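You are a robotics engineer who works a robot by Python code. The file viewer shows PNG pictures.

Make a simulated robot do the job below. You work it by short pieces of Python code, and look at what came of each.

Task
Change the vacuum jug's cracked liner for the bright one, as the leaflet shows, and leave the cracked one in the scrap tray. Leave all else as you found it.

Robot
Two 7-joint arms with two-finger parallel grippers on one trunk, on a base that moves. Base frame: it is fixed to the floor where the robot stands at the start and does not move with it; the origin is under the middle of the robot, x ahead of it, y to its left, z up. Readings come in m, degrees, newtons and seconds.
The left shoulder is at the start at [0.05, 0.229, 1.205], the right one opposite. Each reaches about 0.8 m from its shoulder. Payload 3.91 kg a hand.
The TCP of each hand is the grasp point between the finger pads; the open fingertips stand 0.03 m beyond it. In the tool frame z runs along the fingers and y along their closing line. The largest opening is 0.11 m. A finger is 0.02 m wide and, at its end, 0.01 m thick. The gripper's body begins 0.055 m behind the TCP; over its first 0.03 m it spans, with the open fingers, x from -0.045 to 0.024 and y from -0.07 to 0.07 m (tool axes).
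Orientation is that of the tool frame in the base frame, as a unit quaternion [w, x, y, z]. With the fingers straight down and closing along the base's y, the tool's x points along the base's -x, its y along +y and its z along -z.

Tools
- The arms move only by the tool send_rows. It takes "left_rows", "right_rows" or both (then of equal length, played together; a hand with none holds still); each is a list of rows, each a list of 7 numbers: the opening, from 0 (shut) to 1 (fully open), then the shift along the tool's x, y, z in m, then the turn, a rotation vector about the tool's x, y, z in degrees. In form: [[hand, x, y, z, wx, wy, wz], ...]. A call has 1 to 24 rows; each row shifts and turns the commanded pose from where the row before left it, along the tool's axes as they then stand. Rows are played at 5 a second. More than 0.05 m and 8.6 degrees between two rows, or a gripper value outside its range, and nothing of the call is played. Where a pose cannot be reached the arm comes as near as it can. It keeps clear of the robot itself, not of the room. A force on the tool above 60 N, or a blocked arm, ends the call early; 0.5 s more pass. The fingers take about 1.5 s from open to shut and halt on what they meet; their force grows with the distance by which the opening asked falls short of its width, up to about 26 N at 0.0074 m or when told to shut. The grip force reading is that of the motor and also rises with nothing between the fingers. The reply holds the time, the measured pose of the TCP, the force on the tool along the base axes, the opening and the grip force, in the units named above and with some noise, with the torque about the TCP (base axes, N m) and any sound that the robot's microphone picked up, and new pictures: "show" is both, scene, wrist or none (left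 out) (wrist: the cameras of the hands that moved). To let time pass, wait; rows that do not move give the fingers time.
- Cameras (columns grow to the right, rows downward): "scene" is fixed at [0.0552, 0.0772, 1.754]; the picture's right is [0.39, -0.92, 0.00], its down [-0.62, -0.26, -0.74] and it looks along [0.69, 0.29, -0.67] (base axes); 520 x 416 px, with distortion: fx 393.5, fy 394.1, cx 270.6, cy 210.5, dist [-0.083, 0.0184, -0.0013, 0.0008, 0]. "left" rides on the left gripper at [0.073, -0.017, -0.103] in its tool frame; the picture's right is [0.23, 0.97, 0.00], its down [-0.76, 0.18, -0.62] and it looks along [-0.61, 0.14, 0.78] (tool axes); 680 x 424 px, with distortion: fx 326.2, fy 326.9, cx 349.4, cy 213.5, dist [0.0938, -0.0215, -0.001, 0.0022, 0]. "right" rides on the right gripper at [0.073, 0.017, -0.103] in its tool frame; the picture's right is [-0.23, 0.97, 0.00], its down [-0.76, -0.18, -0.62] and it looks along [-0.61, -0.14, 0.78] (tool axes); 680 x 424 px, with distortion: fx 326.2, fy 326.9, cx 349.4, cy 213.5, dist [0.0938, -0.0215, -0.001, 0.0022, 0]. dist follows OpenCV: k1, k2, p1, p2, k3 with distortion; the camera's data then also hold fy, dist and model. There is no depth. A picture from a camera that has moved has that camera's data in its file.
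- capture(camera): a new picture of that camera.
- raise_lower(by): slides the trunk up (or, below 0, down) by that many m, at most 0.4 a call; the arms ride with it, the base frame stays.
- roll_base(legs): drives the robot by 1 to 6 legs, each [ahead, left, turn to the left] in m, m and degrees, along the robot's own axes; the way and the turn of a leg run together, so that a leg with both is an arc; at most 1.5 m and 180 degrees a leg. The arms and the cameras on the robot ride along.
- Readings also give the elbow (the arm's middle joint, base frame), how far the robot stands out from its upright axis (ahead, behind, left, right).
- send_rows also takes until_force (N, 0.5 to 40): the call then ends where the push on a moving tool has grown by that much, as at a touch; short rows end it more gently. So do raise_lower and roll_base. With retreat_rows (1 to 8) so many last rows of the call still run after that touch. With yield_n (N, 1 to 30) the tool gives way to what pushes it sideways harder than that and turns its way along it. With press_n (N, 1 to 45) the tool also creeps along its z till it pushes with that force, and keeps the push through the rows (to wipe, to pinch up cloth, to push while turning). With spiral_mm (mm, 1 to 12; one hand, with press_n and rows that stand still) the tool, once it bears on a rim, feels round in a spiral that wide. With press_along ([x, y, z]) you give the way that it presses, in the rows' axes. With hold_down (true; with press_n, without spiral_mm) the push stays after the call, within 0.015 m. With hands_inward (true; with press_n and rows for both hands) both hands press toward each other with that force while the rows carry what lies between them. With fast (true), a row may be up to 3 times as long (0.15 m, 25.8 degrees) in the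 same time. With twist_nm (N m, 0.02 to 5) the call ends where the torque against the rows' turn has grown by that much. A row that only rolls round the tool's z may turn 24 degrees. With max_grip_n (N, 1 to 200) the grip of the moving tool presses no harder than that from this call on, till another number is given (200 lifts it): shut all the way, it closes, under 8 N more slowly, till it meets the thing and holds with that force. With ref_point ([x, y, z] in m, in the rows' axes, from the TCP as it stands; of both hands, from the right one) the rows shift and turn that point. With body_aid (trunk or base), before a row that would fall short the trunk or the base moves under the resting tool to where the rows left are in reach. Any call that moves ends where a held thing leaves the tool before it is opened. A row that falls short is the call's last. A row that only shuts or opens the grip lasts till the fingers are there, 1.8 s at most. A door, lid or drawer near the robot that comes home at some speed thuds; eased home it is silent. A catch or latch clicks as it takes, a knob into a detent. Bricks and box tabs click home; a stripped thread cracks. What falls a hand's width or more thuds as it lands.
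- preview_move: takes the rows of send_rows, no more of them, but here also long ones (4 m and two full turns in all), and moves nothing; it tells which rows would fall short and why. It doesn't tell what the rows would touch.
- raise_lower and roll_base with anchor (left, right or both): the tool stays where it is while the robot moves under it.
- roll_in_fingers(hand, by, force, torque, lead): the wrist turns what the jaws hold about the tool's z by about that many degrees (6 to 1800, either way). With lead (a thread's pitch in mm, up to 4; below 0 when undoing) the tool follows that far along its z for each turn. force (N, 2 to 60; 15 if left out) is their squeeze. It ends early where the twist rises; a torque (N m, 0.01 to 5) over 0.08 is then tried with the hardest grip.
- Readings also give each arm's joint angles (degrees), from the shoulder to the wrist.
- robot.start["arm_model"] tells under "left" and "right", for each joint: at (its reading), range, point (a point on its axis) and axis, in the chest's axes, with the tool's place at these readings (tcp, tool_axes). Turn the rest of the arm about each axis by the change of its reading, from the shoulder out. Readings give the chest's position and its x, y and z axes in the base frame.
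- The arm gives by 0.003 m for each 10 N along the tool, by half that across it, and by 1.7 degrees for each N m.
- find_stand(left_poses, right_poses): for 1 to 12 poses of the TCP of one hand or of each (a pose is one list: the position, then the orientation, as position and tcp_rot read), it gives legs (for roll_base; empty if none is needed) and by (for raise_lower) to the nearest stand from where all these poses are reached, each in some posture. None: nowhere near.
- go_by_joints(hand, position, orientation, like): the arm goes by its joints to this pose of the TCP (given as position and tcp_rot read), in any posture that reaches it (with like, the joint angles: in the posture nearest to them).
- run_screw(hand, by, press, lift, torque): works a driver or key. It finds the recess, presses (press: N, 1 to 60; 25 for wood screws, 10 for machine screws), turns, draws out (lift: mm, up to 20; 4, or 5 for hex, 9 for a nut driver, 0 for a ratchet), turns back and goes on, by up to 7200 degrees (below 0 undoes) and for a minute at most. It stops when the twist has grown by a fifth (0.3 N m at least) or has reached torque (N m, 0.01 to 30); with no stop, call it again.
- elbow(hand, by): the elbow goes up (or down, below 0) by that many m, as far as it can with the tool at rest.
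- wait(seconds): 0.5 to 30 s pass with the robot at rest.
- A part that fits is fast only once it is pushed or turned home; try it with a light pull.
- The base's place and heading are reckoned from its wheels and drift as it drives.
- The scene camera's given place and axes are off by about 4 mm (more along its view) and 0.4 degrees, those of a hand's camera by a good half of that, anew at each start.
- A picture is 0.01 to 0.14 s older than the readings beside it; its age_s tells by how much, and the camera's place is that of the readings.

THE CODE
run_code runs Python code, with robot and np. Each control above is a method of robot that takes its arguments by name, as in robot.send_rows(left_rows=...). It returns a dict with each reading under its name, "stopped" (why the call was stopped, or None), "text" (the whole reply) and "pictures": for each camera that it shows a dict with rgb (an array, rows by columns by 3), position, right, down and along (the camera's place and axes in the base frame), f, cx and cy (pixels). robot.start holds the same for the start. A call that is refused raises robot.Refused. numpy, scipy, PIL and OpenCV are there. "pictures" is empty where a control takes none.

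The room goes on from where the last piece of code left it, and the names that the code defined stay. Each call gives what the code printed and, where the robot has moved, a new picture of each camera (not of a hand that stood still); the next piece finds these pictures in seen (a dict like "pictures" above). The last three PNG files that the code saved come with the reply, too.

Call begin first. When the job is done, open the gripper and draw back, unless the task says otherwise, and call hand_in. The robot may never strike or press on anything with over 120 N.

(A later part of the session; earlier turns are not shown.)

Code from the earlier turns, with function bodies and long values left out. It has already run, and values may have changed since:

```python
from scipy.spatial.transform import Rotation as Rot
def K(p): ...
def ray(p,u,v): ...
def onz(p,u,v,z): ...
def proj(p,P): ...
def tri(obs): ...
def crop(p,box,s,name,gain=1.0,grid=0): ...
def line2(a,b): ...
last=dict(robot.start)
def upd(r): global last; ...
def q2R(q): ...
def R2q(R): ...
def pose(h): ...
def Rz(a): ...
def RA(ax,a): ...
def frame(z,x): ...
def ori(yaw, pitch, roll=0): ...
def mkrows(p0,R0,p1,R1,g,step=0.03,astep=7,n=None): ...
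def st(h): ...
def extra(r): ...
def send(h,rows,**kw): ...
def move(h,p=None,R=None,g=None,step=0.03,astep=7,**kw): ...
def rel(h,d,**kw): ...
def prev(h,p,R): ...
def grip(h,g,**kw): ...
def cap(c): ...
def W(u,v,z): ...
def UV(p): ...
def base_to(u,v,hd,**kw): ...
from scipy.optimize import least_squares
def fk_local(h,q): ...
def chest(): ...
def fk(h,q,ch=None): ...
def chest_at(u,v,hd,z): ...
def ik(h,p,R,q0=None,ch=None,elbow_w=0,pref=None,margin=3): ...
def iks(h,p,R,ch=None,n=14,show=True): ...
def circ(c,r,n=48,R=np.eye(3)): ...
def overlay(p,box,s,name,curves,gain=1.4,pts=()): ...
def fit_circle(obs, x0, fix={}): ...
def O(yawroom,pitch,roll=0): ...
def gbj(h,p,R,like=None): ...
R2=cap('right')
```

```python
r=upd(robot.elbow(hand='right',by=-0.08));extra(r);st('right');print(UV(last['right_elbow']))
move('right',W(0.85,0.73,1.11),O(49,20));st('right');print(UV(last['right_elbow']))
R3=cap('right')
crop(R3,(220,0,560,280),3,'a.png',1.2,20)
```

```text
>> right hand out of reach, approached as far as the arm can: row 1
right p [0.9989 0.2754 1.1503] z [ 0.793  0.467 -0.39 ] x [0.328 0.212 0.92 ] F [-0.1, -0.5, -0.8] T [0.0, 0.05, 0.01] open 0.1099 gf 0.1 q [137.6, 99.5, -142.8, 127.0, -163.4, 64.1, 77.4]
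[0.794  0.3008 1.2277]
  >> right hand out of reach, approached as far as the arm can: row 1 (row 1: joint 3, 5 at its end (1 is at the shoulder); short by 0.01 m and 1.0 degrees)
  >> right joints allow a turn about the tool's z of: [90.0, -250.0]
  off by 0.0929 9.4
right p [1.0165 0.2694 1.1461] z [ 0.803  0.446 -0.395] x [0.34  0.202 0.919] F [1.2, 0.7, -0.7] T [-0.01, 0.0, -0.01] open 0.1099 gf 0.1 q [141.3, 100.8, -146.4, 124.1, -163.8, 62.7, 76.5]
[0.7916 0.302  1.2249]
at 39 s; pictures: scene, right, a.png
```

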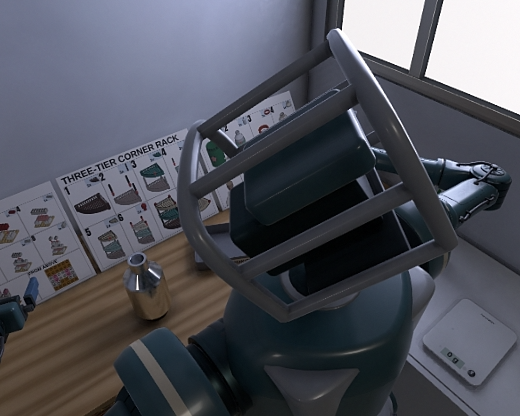

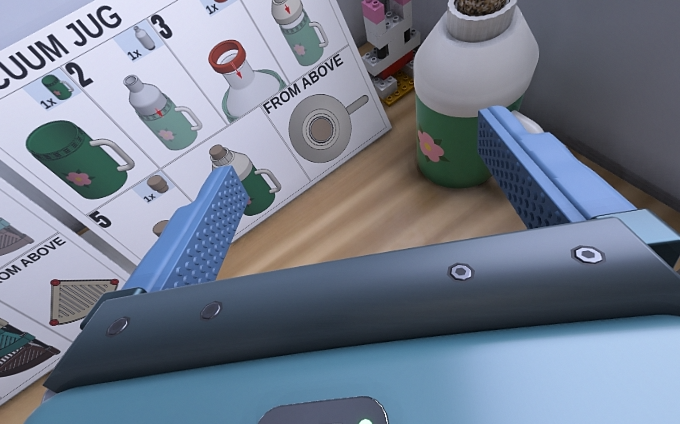

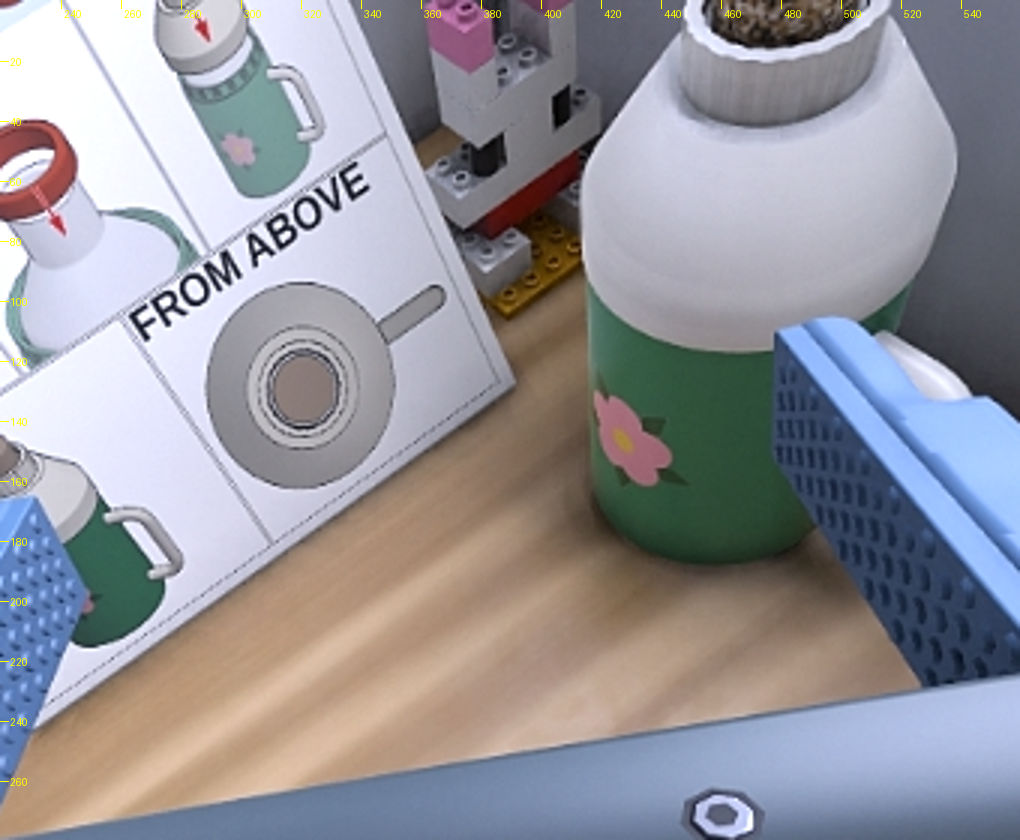

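```python
def ik_sw(h,p,R,sw,q0,ch=None):
    # swivel sw: 0 elbow down, 90 elbow outward, 180 up
    c,C=ch or chest();sgn=1 if h=='left' else -1
    S=c+C@np.array([0.05,0.229*sgn,0]);Wc=p-0.19*R[:,2];a=(Wc-S)/np.linalg.norm(Wc-S)
    dn=np.array([0,0,-1.])-a*(-a[2]);dn/=np.linalg.norm(dn);out=np.cross(a,dn)*sgn
    nrm=-np.sin(np.radians(sw))*dn+np.cos(np.radians(sw))*out
    def f(q):
        pp,RR,pts=fk(h,q,(c,C));e=pts[3]-S
        ang=np.degrees(np.arctan2(e@out,e@dn))
        return np.r_[(pp-p)*1000,np.degrees(Rot.from_matrix(RR.T@R).as_rotvec())*3,((ang-sw+180)%360-180)]
    s=least_squares(f,np.array(q0,float),max_nfev=50)
    return s.x,np.linalg.norm(s.fun),fk(h,s.x,(c,C))[2][3]
JUG0=W(0.98,0.878,0)
for cz in (1.275,1.2,1.13):
    ch=chest_at(0.256,0.268,61.5,cz)
    for nm,P,R in [('pre',W(0.90,0.775,1.08),O(53,22)),('grasp',W(0.974,0.87,1.043),O(53,22))]:
        q=[70,60,-60,60,-140,40,50]
        for sw in (90,70,50,30,10):
            q,e,el=ik_sw('right',P,R,sw,q,ch);print(cz,nm,sw,q.round(0),round(e,1),UV(el).round(2))
```

```text
1.275 pre 90 [   2.   79.  -13.   90. -170.   40.   80.] 0.0 [0.79 0.34 1.21]
1.275 pre 70 [  -1.   65.    4.   90. -167.   42.   59.] 0.0 [0.77 0.34 1.14]
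1.275 pre 50 [   3.   51.   15.   90. -167.   46.   38.] 0.0 [0.73 0.35 1.09]
1.275 pre 30 [  10.   38.   25.   90. -168.   49.   19.] 0.0 [0.68 0.38 1.04]
1.275 pre 10 [  18.   26.   35.   90. -170.   52.    1.] 0.0 [0.63 0.42 1.02]
1.275 grasp 90 [  59.   60.  -68.   42. -158.   17.   67.] 0.0 [0.75 0.47 1.19]
1.275 grasp 70 [  48.   56.  -40.   42. -156.   20.   46.] 0.0 [0.74 0.46 1.16]
1.275 grasp 50 [  42.   50.  -17.   42. -158.   22.   27.] 0.0 [0.72 0.47 1.14]
1.275 grasp 30 [  41.   43.    3.   42. -161.   25.   11.] 0.0 [0.7  0.48 1.12]
1.275 grasp 10 [  43.   36.   21.   42. -166.   27.   -5.] 0.0 [0.67 0.5  1.11]
1.2 pre 90 [ 172.   94. -176.   94. -157.   43.   72.] 0.0 [0.79 0.33 1.17]
1.2 pre 70 [ 180.  109. -171.   94. -157.   49.   53.] 0.0 [0.78 0.34 1.1 ]
1.2 pre 50 [ 188.  123. -163.   94. -160.   55.   35.] 0.0 [0.75 0.36 1.04]
1.2 pre 30 [ 195.  136. -156.   94. -164.   59.   19.] 0.0 [0.71 0.39 0.99]
1.2 pre 10 [ 204.  149. -147.   94. -169.   63.    2.] 0.0 [0.65 0.44 0.97]
1.2 grasp 90 [  70.   67.  -75.   51. -145.   24.   57.] 0.0 [0.76 0.45 1.16]
1.2 grasp 70 [  53.   62.  -42.   51. -149.   29.   40.] 0.0 [0.75 0.45 1.12]
1.2 grasp 50 [  45.   55.  -17.   51. -154.   33.   26.] 0.0 [0.74 0.46 1.08]
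1.2 grasp 30 [  44.   47.    3.   51. -160.   36.   11.] 0.0 [0.71 0.48 1.06]
1.2 grasp 10 [  46.   38.   19.   51. -168.   39.   -2.] 0.0 [0.68 0.5  1.05]
1.13 pre 90 [  22.   92.  -20.   95. -145.   47.   65.] 0.0 [0.8  0.33 1.14]
1.13 pre 70 [   7.   78.    9.   95. -148.   55.   49.] 0.0 [0.79 0.35 1.07]
1.13 pre 50 [  16.   63.   15.   95. -153.   62.   33.] 0.0 [0.76 0.37 1.01]
1.13 pre 30 [  24.   50.   22.   95. -160.   68.   18.] 0.0 [0.73 0.41 0.96]
1.13 pre 10 [  32.   37.   30.   95. -169.   72.    3.] 0.0 [0.68 0.46 0.93]
1.13 grasp 90 [  86.   69.  -87.   54. -134.   29.   48.] 0.0 [0.77 0.45 1.12]
1.13 grasp 70 [  64.   66.  -49.   54. -142.   35.   35.] 0.0 [0.76 0.45 1.08]
1.13 grasp 50 [  53.   59.  -21.   54. -150.   41.   23.] 0.0 [0.75 0.46 1.04]
1.13 grasp 30 [  50.   50.   -1.   54. -158.   45.   11.] 0.0 [0.72 0.48 1.02]
1.13 grasp 10 [  52.   41.   16.   54. -168.   47.   -1.] 0.0 [0.69 0.51 1.  ]
at 39 s; pictures: none, as the robot has not moved
```

```python
move('right',W(0.74,0.73,1.18),O(62,28));st('right')
r=upd(robot.elbow(hand='right',by=0.04));extra(r);st('right');print(UV(last['right_elbow']))
r=upd(robot.raise_lower(by=-0.10));extra(r);st('right');print(last['chest position'],last['stands out'],UV(pose('right')[0]),UV(pose('left')[0]))
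prev('right',W(0.89,0.765,1.10),O(53,24))
```

```text
>> right joints allow a turn about the tool's z of: [100.0, -240.0]
right p [0.9976 0.2886 1.1805] z [ 0.735  0.489 -0.469] x [0.39  0.26  0.883] F [0.2, 0.0, 0.2] T [0.02, 0.03, 0.01] open 0.1099 gf 0.1 q [138.2, 96.2, -135.5, 124.9, -148.5, 64.8, 69.5]
right p [0.9978 0.2886 1.1805] z [ 0.736  0.493 -0.464] x [0.387 0.257 0.886] F [0.2, -0.4, 0.2] T [0.0, -0.01, 0.03] open 0.1099 gf 0.0 q [78.7, 94.3, -80.6, 124.9, -149.4, 61.3, 76.0]
[0.7995 0.3104 1.2799]
right p [0.9994 0.289  1.0806] z [ 0.735  0.491 -0.469] x [0.391 0.259 0.883] F [0.2, -0.2, -0.1] T [0.04, -0.02, -0.01] open 0.1099 gf 0.0 q [75.5, 94.5, -76.4, 124.9, -148.3, 61.6, 75.2]
[0.3536, 0.1127, 1.1701] [0.55, 0.295, 0.594, 0.601] [0.7404 0.7309 1.0806] [-0.1082  0.7672  1.0406]
every row is in reach
at 45 s; pictures: scene, right, left
```

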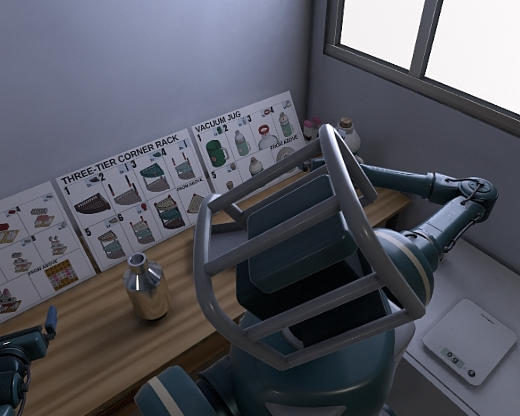

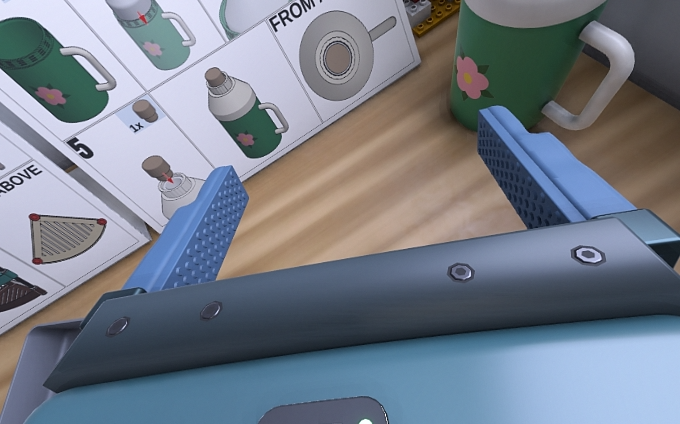

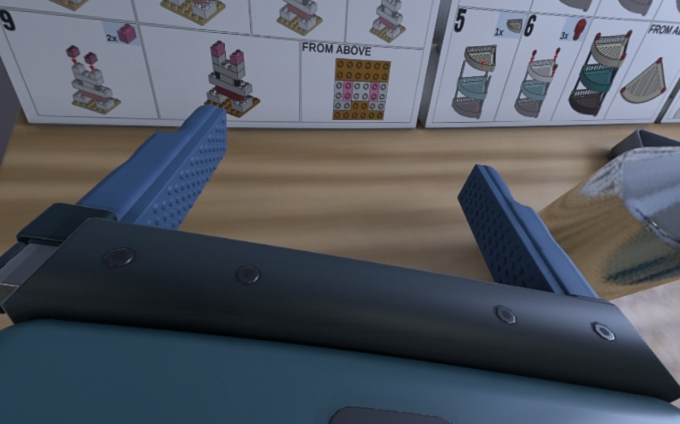

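```python
R4=seen['right'];L7=seen['left']
move('right',W(0.89,0.765,1.11),O(53,24));st('right');print(UV(last['right_elbow']))
R5=cap('right')
move('right',W(0.945,0.83,1.13),O(53,30));st('right');print(UV(last['right_elbow']))
R6=cap('right')
crop(R5,(250,0,530,260),4,'a.png',1.2,20)
crop(R6,(250,0,530,260),4,'b.png',1.2,20)
```

```text
>> right joints allow a turn about the tool's z of: [100.0, -230.0]
right p [1.145  0.2473 1.1098] z [ 0.833  0.377 -0.405] x [0.369 0.167 0.914] F [-1.4, -0.1, 0.6] T [0.0, 0.05, 0.01] open 0.1099 gf 0.1 q [74.5, 92.1, -72.1, 98.1, -144.5, 49.6, 64.1]
[0.7971 0.3274 1.175 ]
  >> right joints allow a turn about the tool's z of: [140.0, -210.0]
right p [1.2278 0.2773 1.1311] z [ 0.788  0.356 -0.502] x [0.456 0.21  0.865] F [0.2, 0.1, 0.3] T [0.04, 0.0, 0.01] open 0.1099 gf 0.0 q [80.5, 75.5, -67.3, 67.7, -129.7, 49.8, 37.1]
[0.7838 0.4127 1.168 ]
at 47 s; pictures: scene, right, a.png, b.png
```

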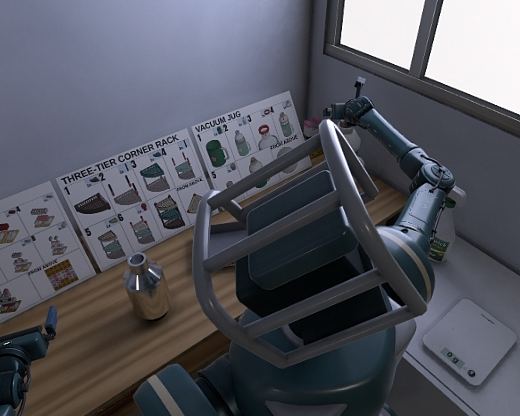

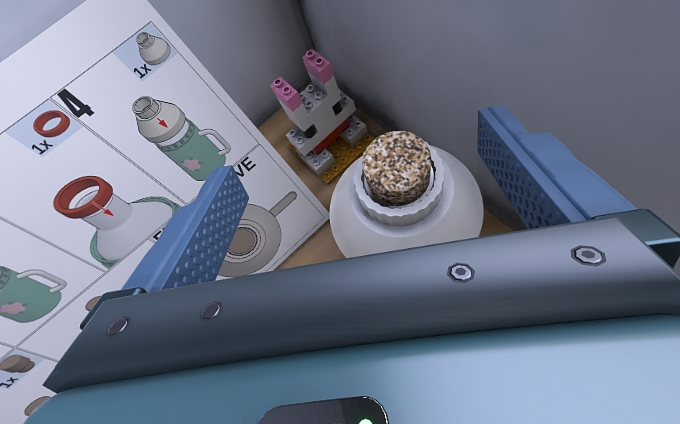

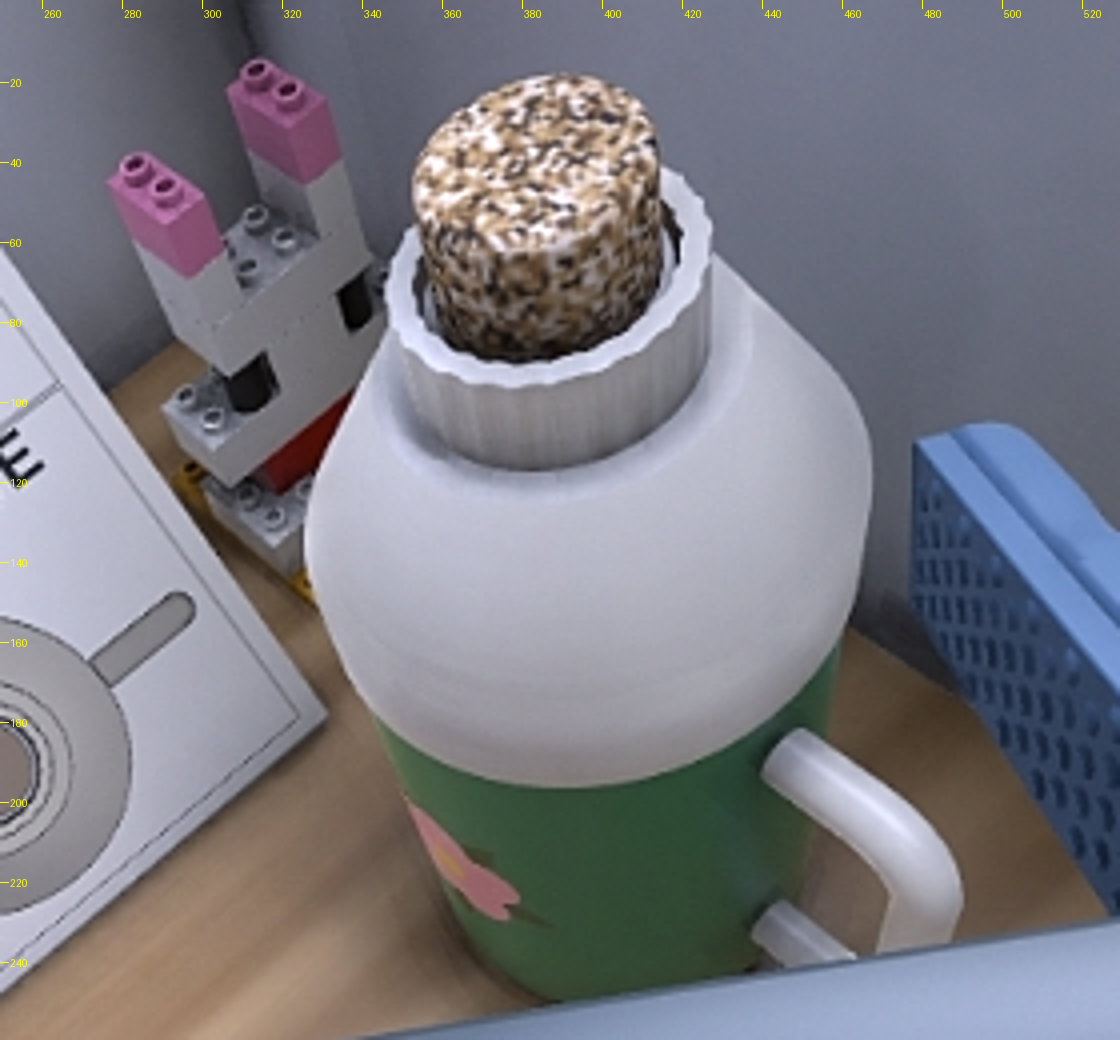

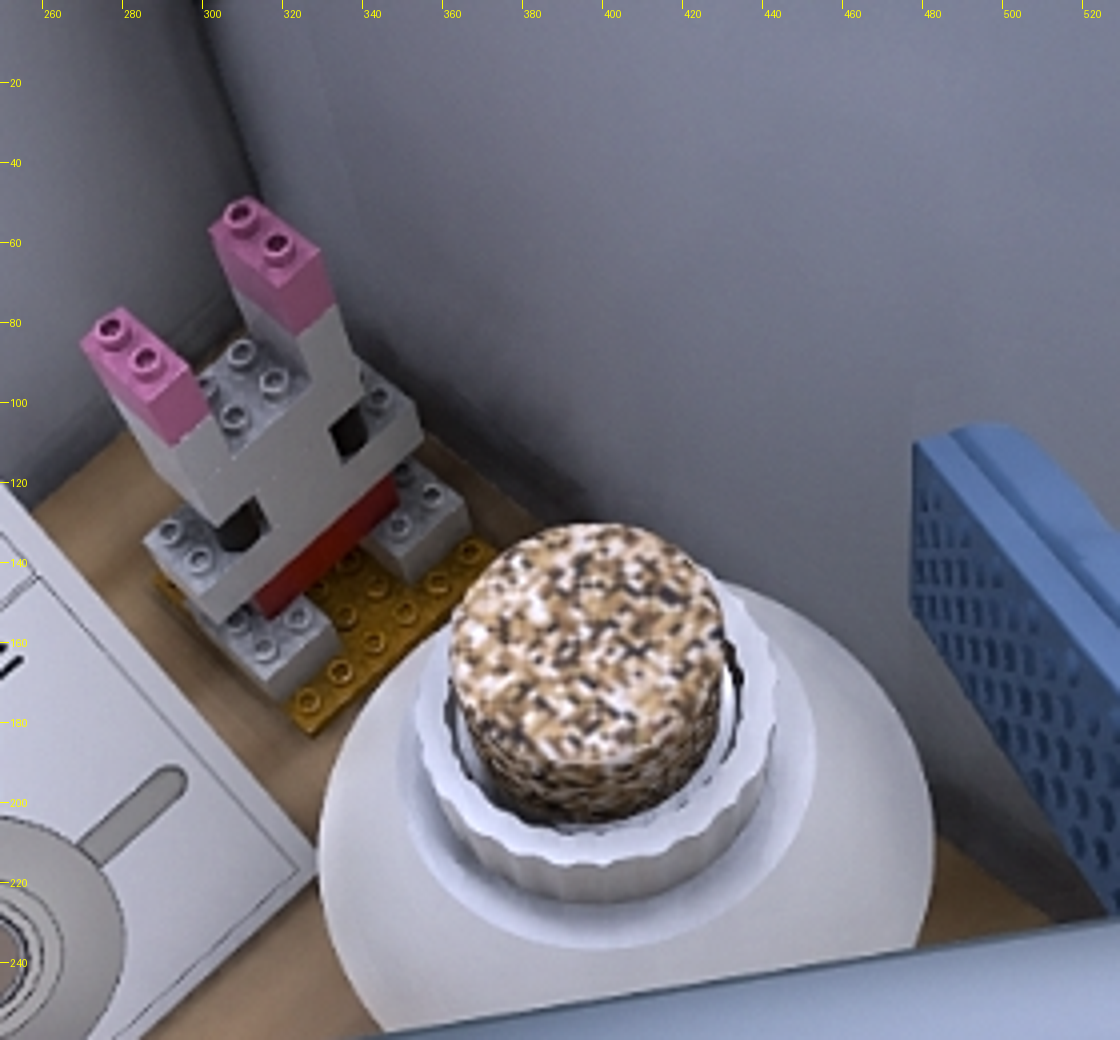

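```python
def cv(pts,box,s): return [((x/s)+box[0]-0.5,(y/s)+box[1]-0.5) for x,y in pts]
B=(250,0)
ct=[(R5,cv([(385,288),(396,332),(432,367),(500,386),(580,379),(650,345),(698,294),(712,240),(700,195),(410,232)],B,4)),(R6,cv([(416,705),(428,770),(468,828),(545,863),(630,863),(710,824),(762,755),(776,680),(760,625),(430,645)],B,4))]
x,e=fit_circle(ct,[*W(0.98,0.875,1.05),0.029]);print('collar top',UV(x[:3]),x[3],e);cT=x
cb=[(R5,cv([(412,410),(450,450),(530,470),(610,457),(675,418),(705,370)],B,4)),(R6,cv([(460,840),(520,887),(600,902),(680,880),(745,820)],B,4))]
x,e=fit_circle(cb,[*W(0.98,0.875,1.03),0.029]);print('collar bottom',UV(x[:3]),x[3],e)
x,e=fit_circle(cb,[*W(0.98,0.875,1.03),0.029],fix={0:cT[0],1:cT[1],3:cT[3]});print('collar bottom',UV(x[:3]),x[3],e);zb=x[2]
ck=[(R5,cv([(413,190),(440,128),(500,88),(565,73),(630,92),(659,140),(625,205),(520,252),(445,235)],B,4)),(R6,cv([(449,650),(470,585),(530,535),(595,522),(670,545),(722,620),(700,705),(600,765),(500,740)],B,4))]
x,e=fit_circle(ck,[*W(0.98,0.875,1.07),0.02]);print('cork top',UV(x[:3]),x[3],e);zk=x
sk=[(R5,cv([(372,710),(430,755),(500,781),(570,787),(660,775),(760,724),(835,645)],B,4)),(R3,cv([(590,280),(640,327),(720,350),(770,351),(905,290)],(220,0),3))]
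x,e=fit_circle(sk,[*W(0.98,0.875,0.97),0.06]);print('skirt bottom',UV(x[:3]),x[3],e);zs=x
print('leaflet corner',UV(tri([(R5,*cv([(327,716)],B,4)[0]),(R3,*cv([(516,384)],(220,0),3)[0]),(R4,421,64)])[0]))
c=cT
cur=[circ(c[:3],c[3]),circ([c[0],c[1],zb],c[3]),circ(zk[:3],zk[3]),circ(zs[:3],zs[3]),circ([c[0],c[1],zb],0.035),circ([c[0],c[1],0.83],0.056)]
overlay(R5,(250,0,530,260),4,'a.png',cur,1.2);overlay(R3,(340,0,600,220),4,'b.png',cur,1.2);overlay(R4,(420,0,680,200),4,'c.png',cur,1.2)
```

```text
collar top [0.9894 0.8523 1.0594] 0.028104357815001268 0.41989949859294734
collar bottom [0.9906 0.8538 1.0384] 0.028668794996468804 0.3838298588557928
collar bottom [0.9894 0.8523 1.0402] 0.028104357815001268 0.7214717606362515
cork top [0.9892 0.8519 1.0786] 0.01952523905716636 0.42329068422208616
skirt bottom [0.9892 0.852  0.9823] 0.05970021851250402 0.37841773300079373
leaflet corner [0.9587 0.9653 0.8378]
at 47 s; pictures: a.png, b.png, c.png
```

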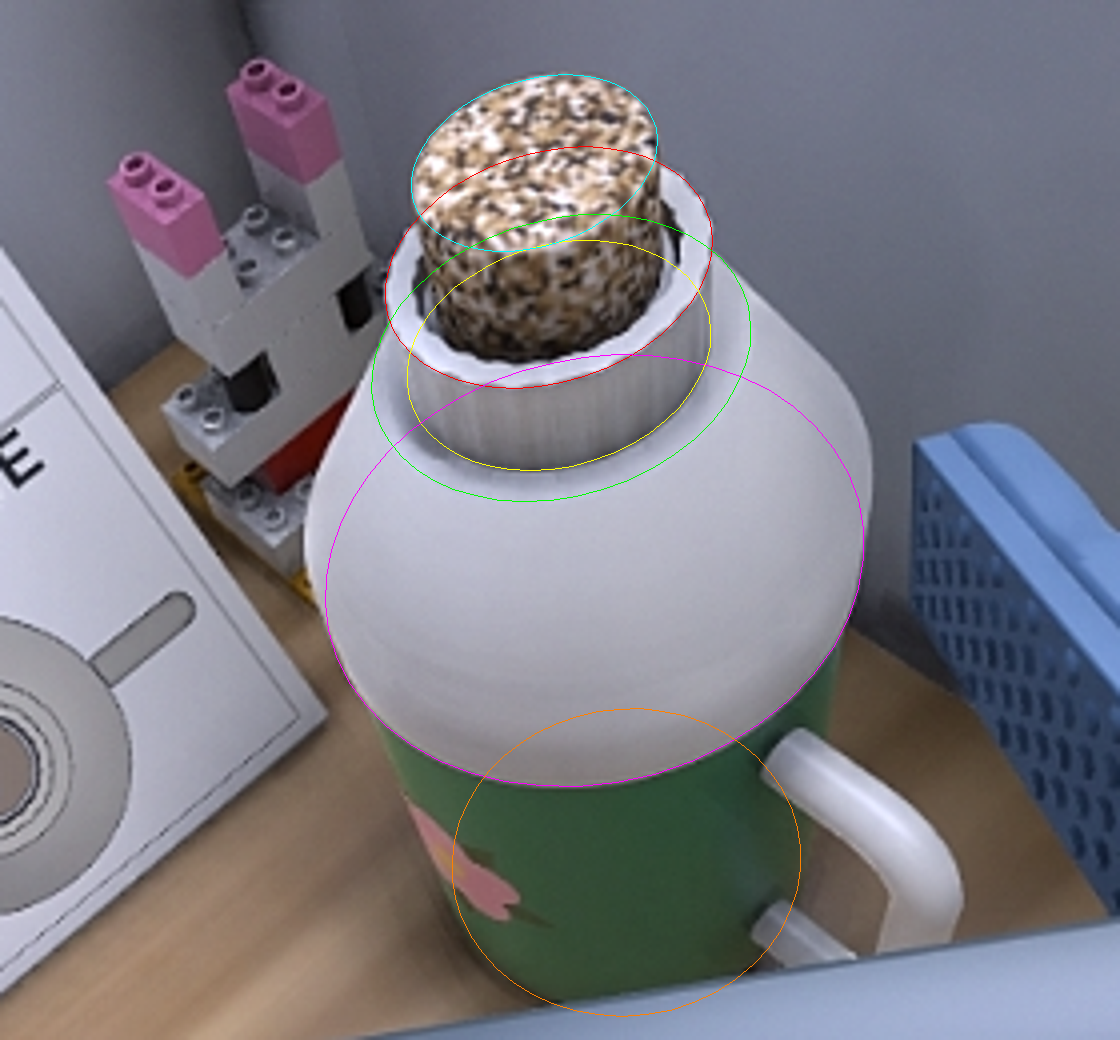

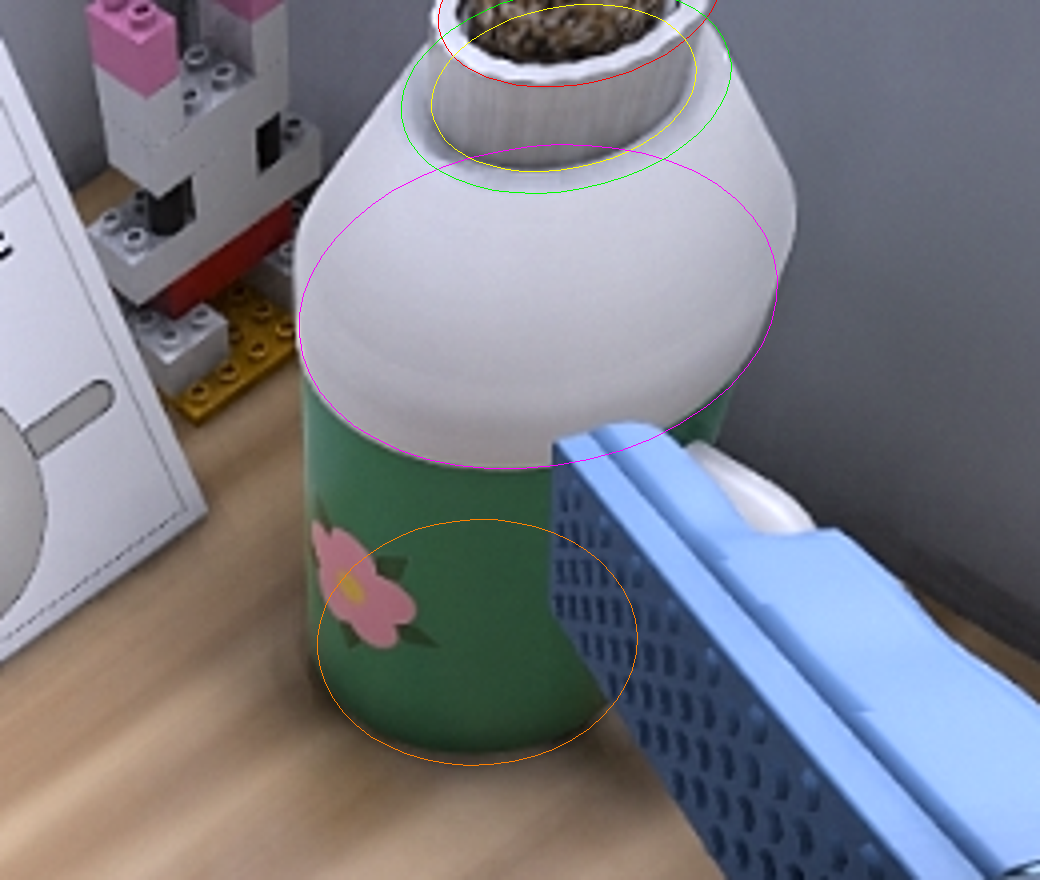

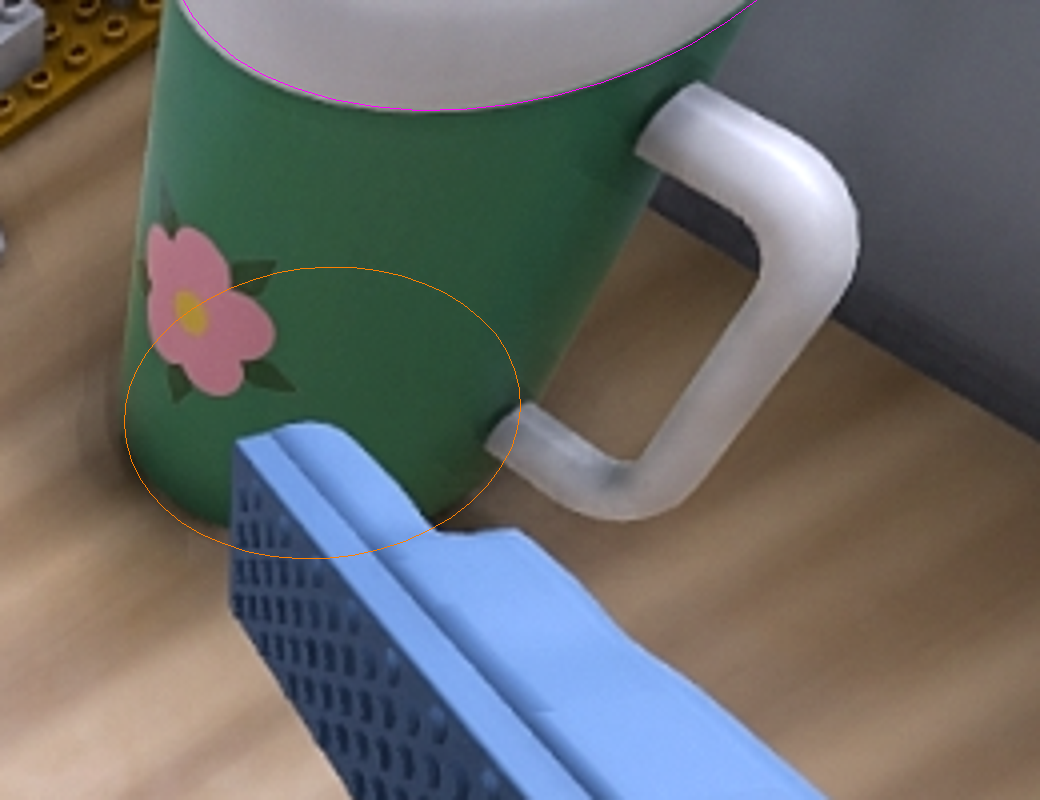

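```python
HOME=cT[:3].copy();HOME[2]=0
B4=(420,0)
for n,a,b in [('top root',(668,118),(783,753)),('bot root',(505,425),(766,916))]:
    X,e=tri([(R4,*cv([a],B4,4)[0]),(R5,*cv([b],B,4)[0])]);d=UV(X-HOME);print(n,UV(X),e,np.degrees(np.arctan2(d[1],d[0])),np.hypot(d[0],d[1]))
Rg=O(53,16)
Pg=HOME+np.array([0,0,1.0545])-0.014*Rg[:,2]
move('right',Pg-0.09*Rg[:,2]+np.array([0,0,0.015]),Rg,g=0.82);st('right')
prev('right',Pg,Rg)
move('right',Pg-0.05*Rg[:,2],Rg);st('right')
R7=cap('right')
overlay(R7,(220,0,560,260),3,'a.png',cur,1.2)
```

```text
top root [0.9875 0.793  0.9619] [0.0007, 0.0007] -91.80848120629767 0.05927751473563265
bot root [0.9882 0.7941 0.8708] [0.0006, 0.0006] -91.1184888092087 0.058191461344565536
  >> right joints allow a turn about the tool's z of: [90.0, -250.0]
right p [1.1864 0.2362 1.0971] z [ 0.873  0.403 -0.275] x [0.251 0.112 0.962] F [-0.4, 0.2, -0.1] T [0.04, -0.04, 0.03] open 0.09 gf 0.1 q [67.0, 91.6, -72.5, 90.9, -160.2, 36.7, 77.8]
every row is in reach
  >> right joints allow a turn about the tool's z of: [100.0, -250.0]
right p [1.2198 0.25   1.0717] z [ 0.875  0.398 -0.275] x [0.253 0.109 0.961] F [-0.4, 0.8, -0.6] T [0.01, 0.0, 0.0] open 0.09 gf 0.0 q [65.8, 84.6, -72.9, 79.4, -162.2, 32.0, 78.1]
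at 49 s; pictures: scene, right, a.png
```

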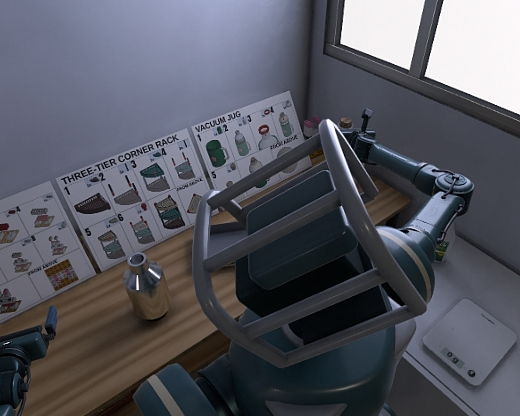

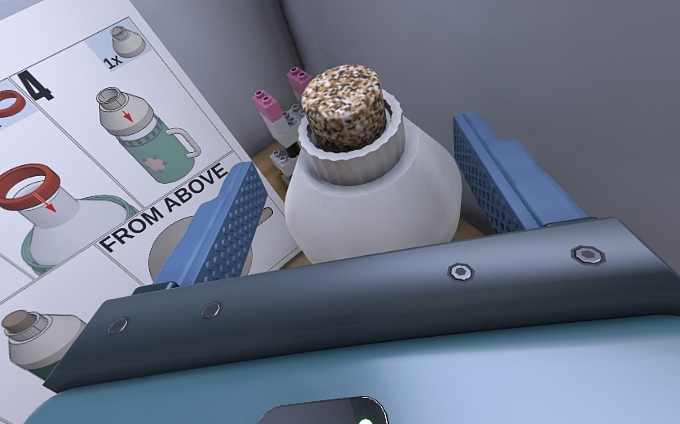

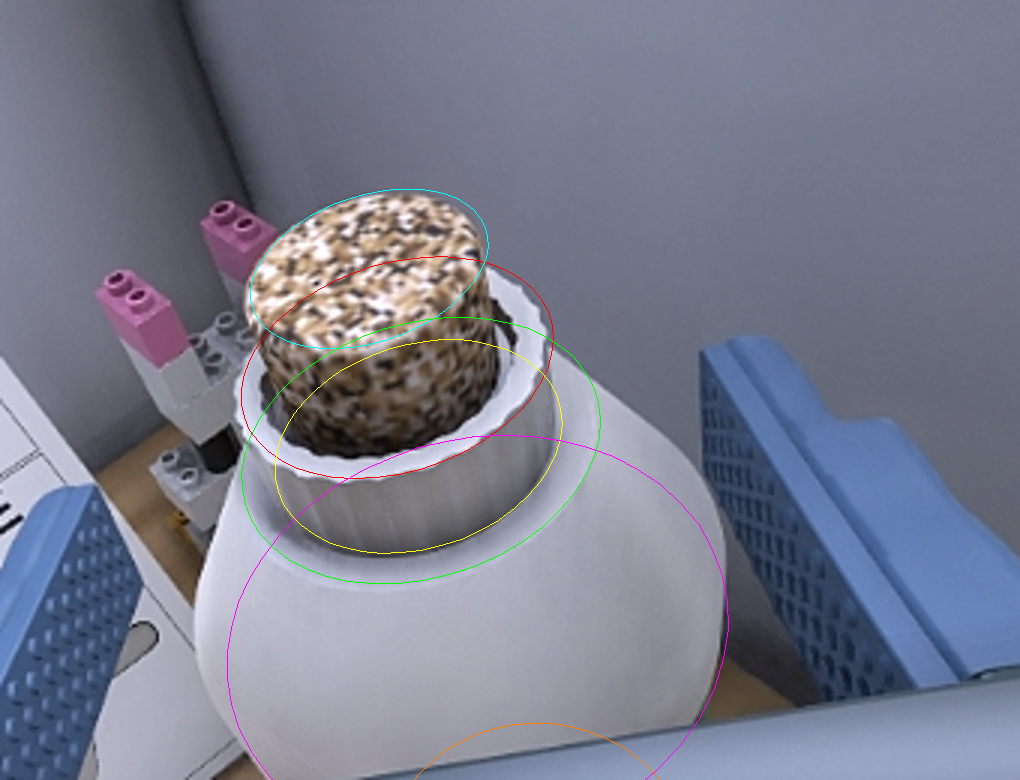

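```python
move('right',Pg,Rg,step=0.01,until_force=5);st('right');print(Pg)
R8=cap('right')
overlay(R8,(220,0,560,300),3,'a.png',cur,1.2)
```

```text
>> right joints allow a turn about the tool's z of: [170.0, -260.0]
right p [1.2647 0.2731 1.0585] z [ 0.877  0.393 -0.277] x [0.252 0.115 0.961] F [-0.4, -1.2, 0.4] T [-0.01, 0.02, 0.0] open 0.09 gf 0.0 q [68.0, 74.5, -72.6, 61.6, -157.9, 25.2, 69.1]
[1.2639 0.2713 1.0584]
at 52 s; pictures: scene, right, a.png
```

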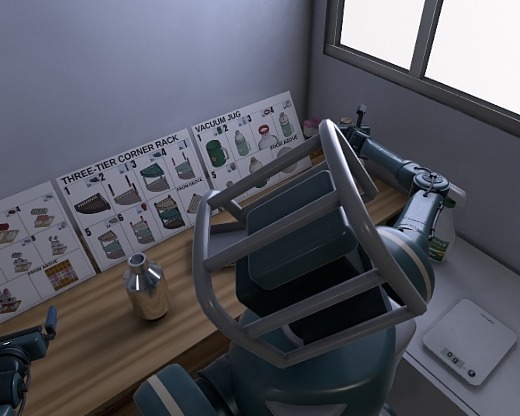

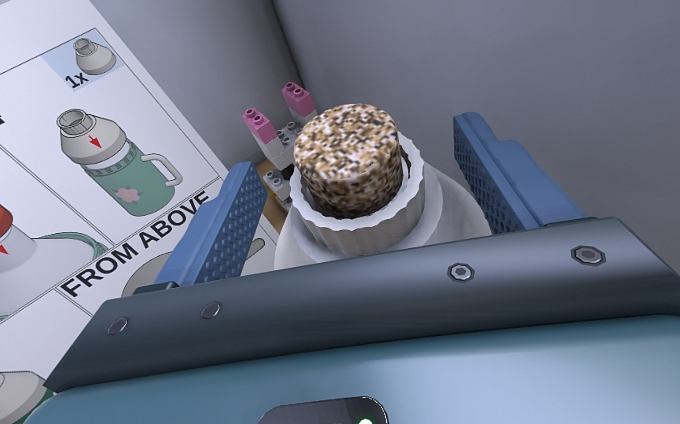

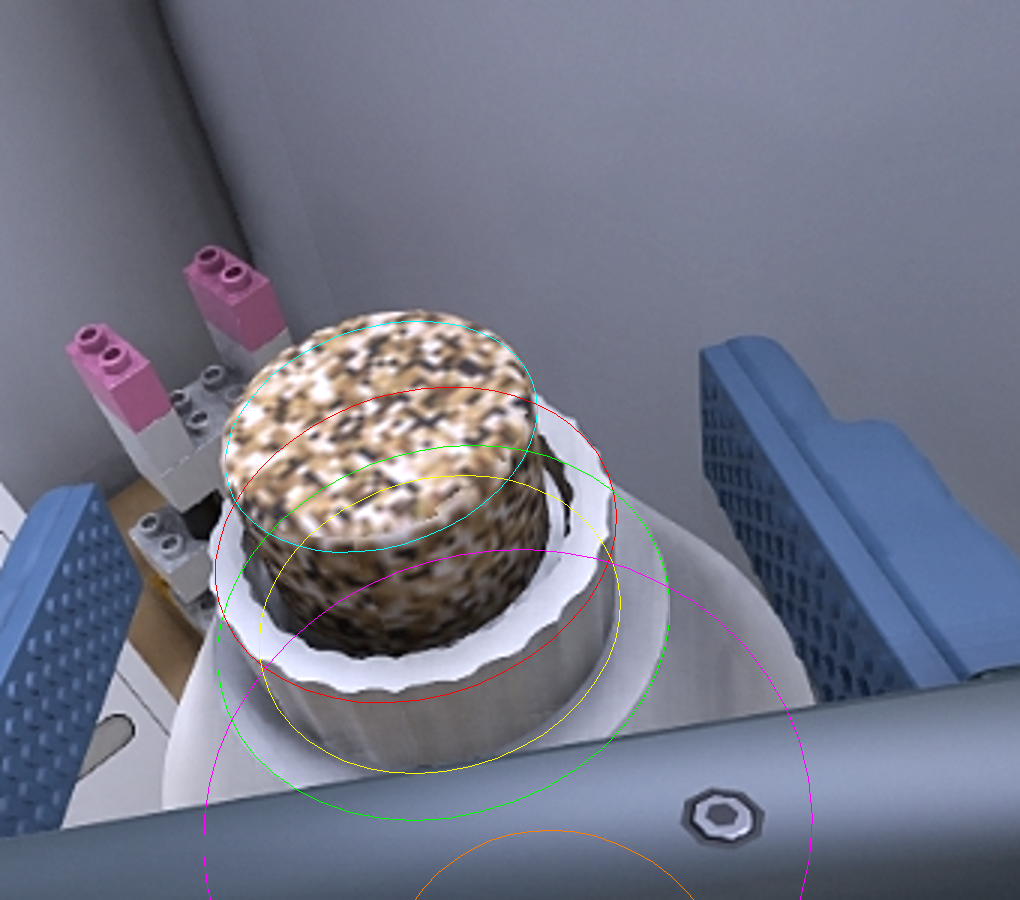

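```python
send('right',[[0.6,0,0,0,0,0,0]]);send('right',[[0.0,0,0,0,0,0,0]]);st('right')
GRASP_HOME=pose('right');BASE_HOME=list(last['robot x, y, heading'])
R9=cap('right')
rel('right',[0,0,0.03],step=0.006);
r=upd(robot.wait(seconds=0.6));st('right')
```

```text
>> right joints allow a turn about the tool's z of: [170.0, -260.0]
  >> right joints allow a turn about the tool's z of: [170.0, -260.0]
right p [1.2651 0.2726 1.0587] z [ 0.875  0.397 -0.277] x [0.252 0.115 0.961] F [0.4, -1.6, -0.1] T [-0.02, 0.04, 0.0] open 0.0566 gf 25.4 q [68.1, 74.6, -72.6, 61.6, -157.6, 24.9, 68.8]
  >> right joints allow a turn about the tool's z of: [170.0, -270.0]
right p [1.2623 0.2725 1.0892] z [ 0.876  0.397 -0.274] x [0.249 0.114 0.962] F [0.6, -0.1, 0.7] T [0.01, -0.03, 0.02] open 0.0375 gf 26.2 q [71.8, 75.4, -72.1, 62.9, -151.9, 27.3, 61.5]
at 56 s; pictures: scene, right
```

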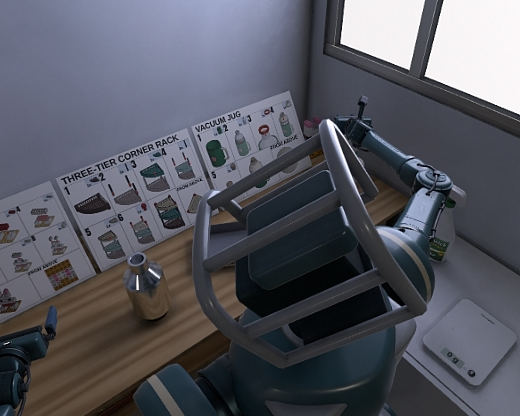

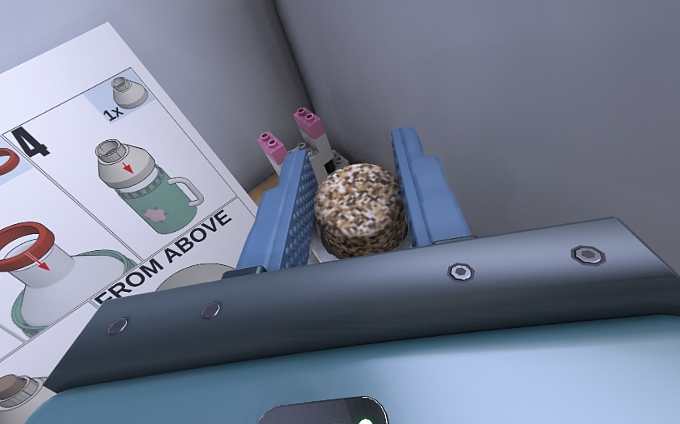

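```python
R10=seen['right']
send('right',[[0.8,0,0,0,0,0,0]]);st('right')
R11=cap('right')
overlay(R9,(220,40,560,300),3,'a.png',cur[:3],1.2)
overlay(R11,(220,40,560,300),3,'b.png',cur[:3],1.2)
```

```text
>> right joints allow a turn about the tool's z of: [170.0, -270.0]
right p [1.2624 0.2725 1.0891] z [ 0.876  0.396 -0.274] x [0.249 0.115 0.962] F [-0.1, -0.2, -0.9] T [-0.02, -0.02, 0.03] open 0.0886 gf 0.1 q [71.8, 75.4, -72.1, 62.9, -151.9, 27.3, 61.5]
at 57 s; pictures: scene, right, a.png, b.png
```

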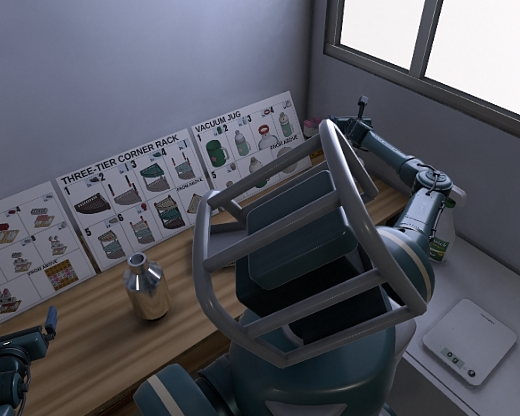

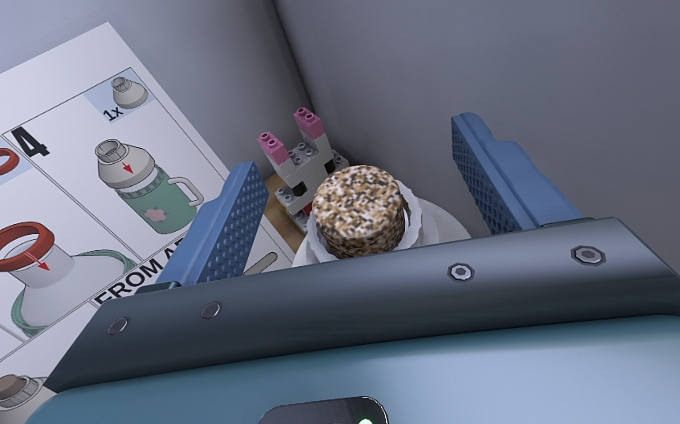

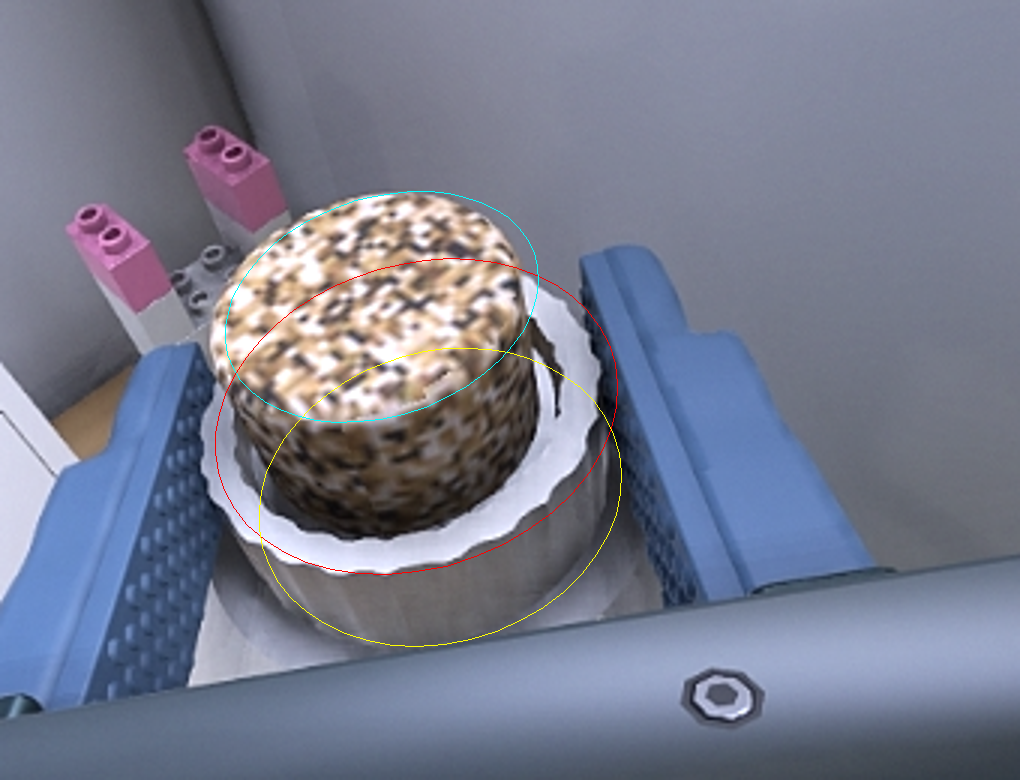

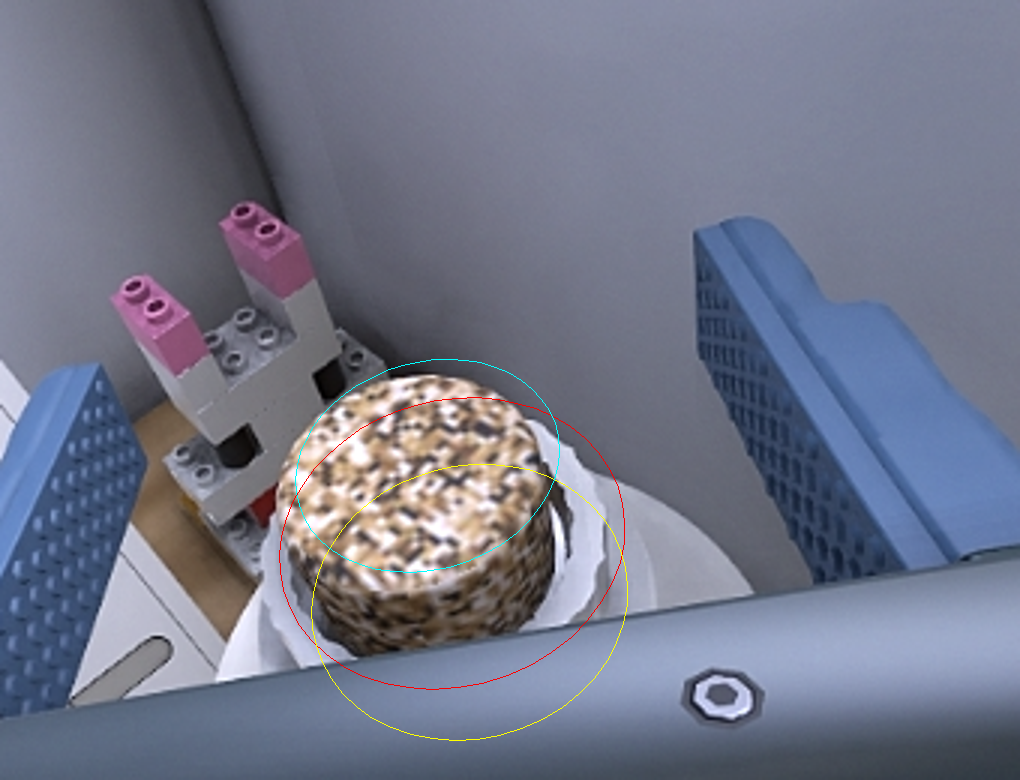

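```python
def toolcam(p,P,R):
    q=dict(p);q['position']=R.T@(p['position']-P)
    for k in('right','down','along'): q[k]=R.T@p[k]
    return q
P,R=pose('right');TC=toolcam(R11,P,R);print({k:TC[k] for k in('position','right','down','along')})
def fing(o): 
    return [np.array([[0.01,s*o/2,-0.04],[0.01,s*o/2,0.03],[-0.01,s*o/2,0.03],[-0.01,s*o/2,-0.04]]) for s in(1,-1)]
overlay(TC,(170,80,560,300),3,'a.png',fing(0.0886),1.2)
T9=dict(TC);T9['rgb']=R10['rgb']
overlay(T9,(220,100,500,300),4,'b.png',fing(0.0375),1.2)
for nm,uv,y in [('R top',(451.5,116.5),0.0443),('R bot',(452.5,158),0.0443),('L top',(254,161),-0.0443),('L bot',(268.5,194),-0.0443)]:
    o,d=ray(TC,*uv);print(nm,o+d*(y-o[1])/d[1])
```

```text
{'position': array([ 0.0746,  0.0156, -0.1018]), 'right': array([-0.2266,  0.974 ,  0.0021]), 'down': array([-0.7627, -0.1762, -0.6221]), 'along': array([-0.6057, -0.1426,  0.7828])}
R top [0.0121 0.0443 0.0314]
R bot [-0.008   0.0443  0.0319]
L top [ 0.0114 -0.0443  0.0312]
L bot [-0.0065 -0.0443  0.0299]
at 57 s; pictures: a.png, b.png
```

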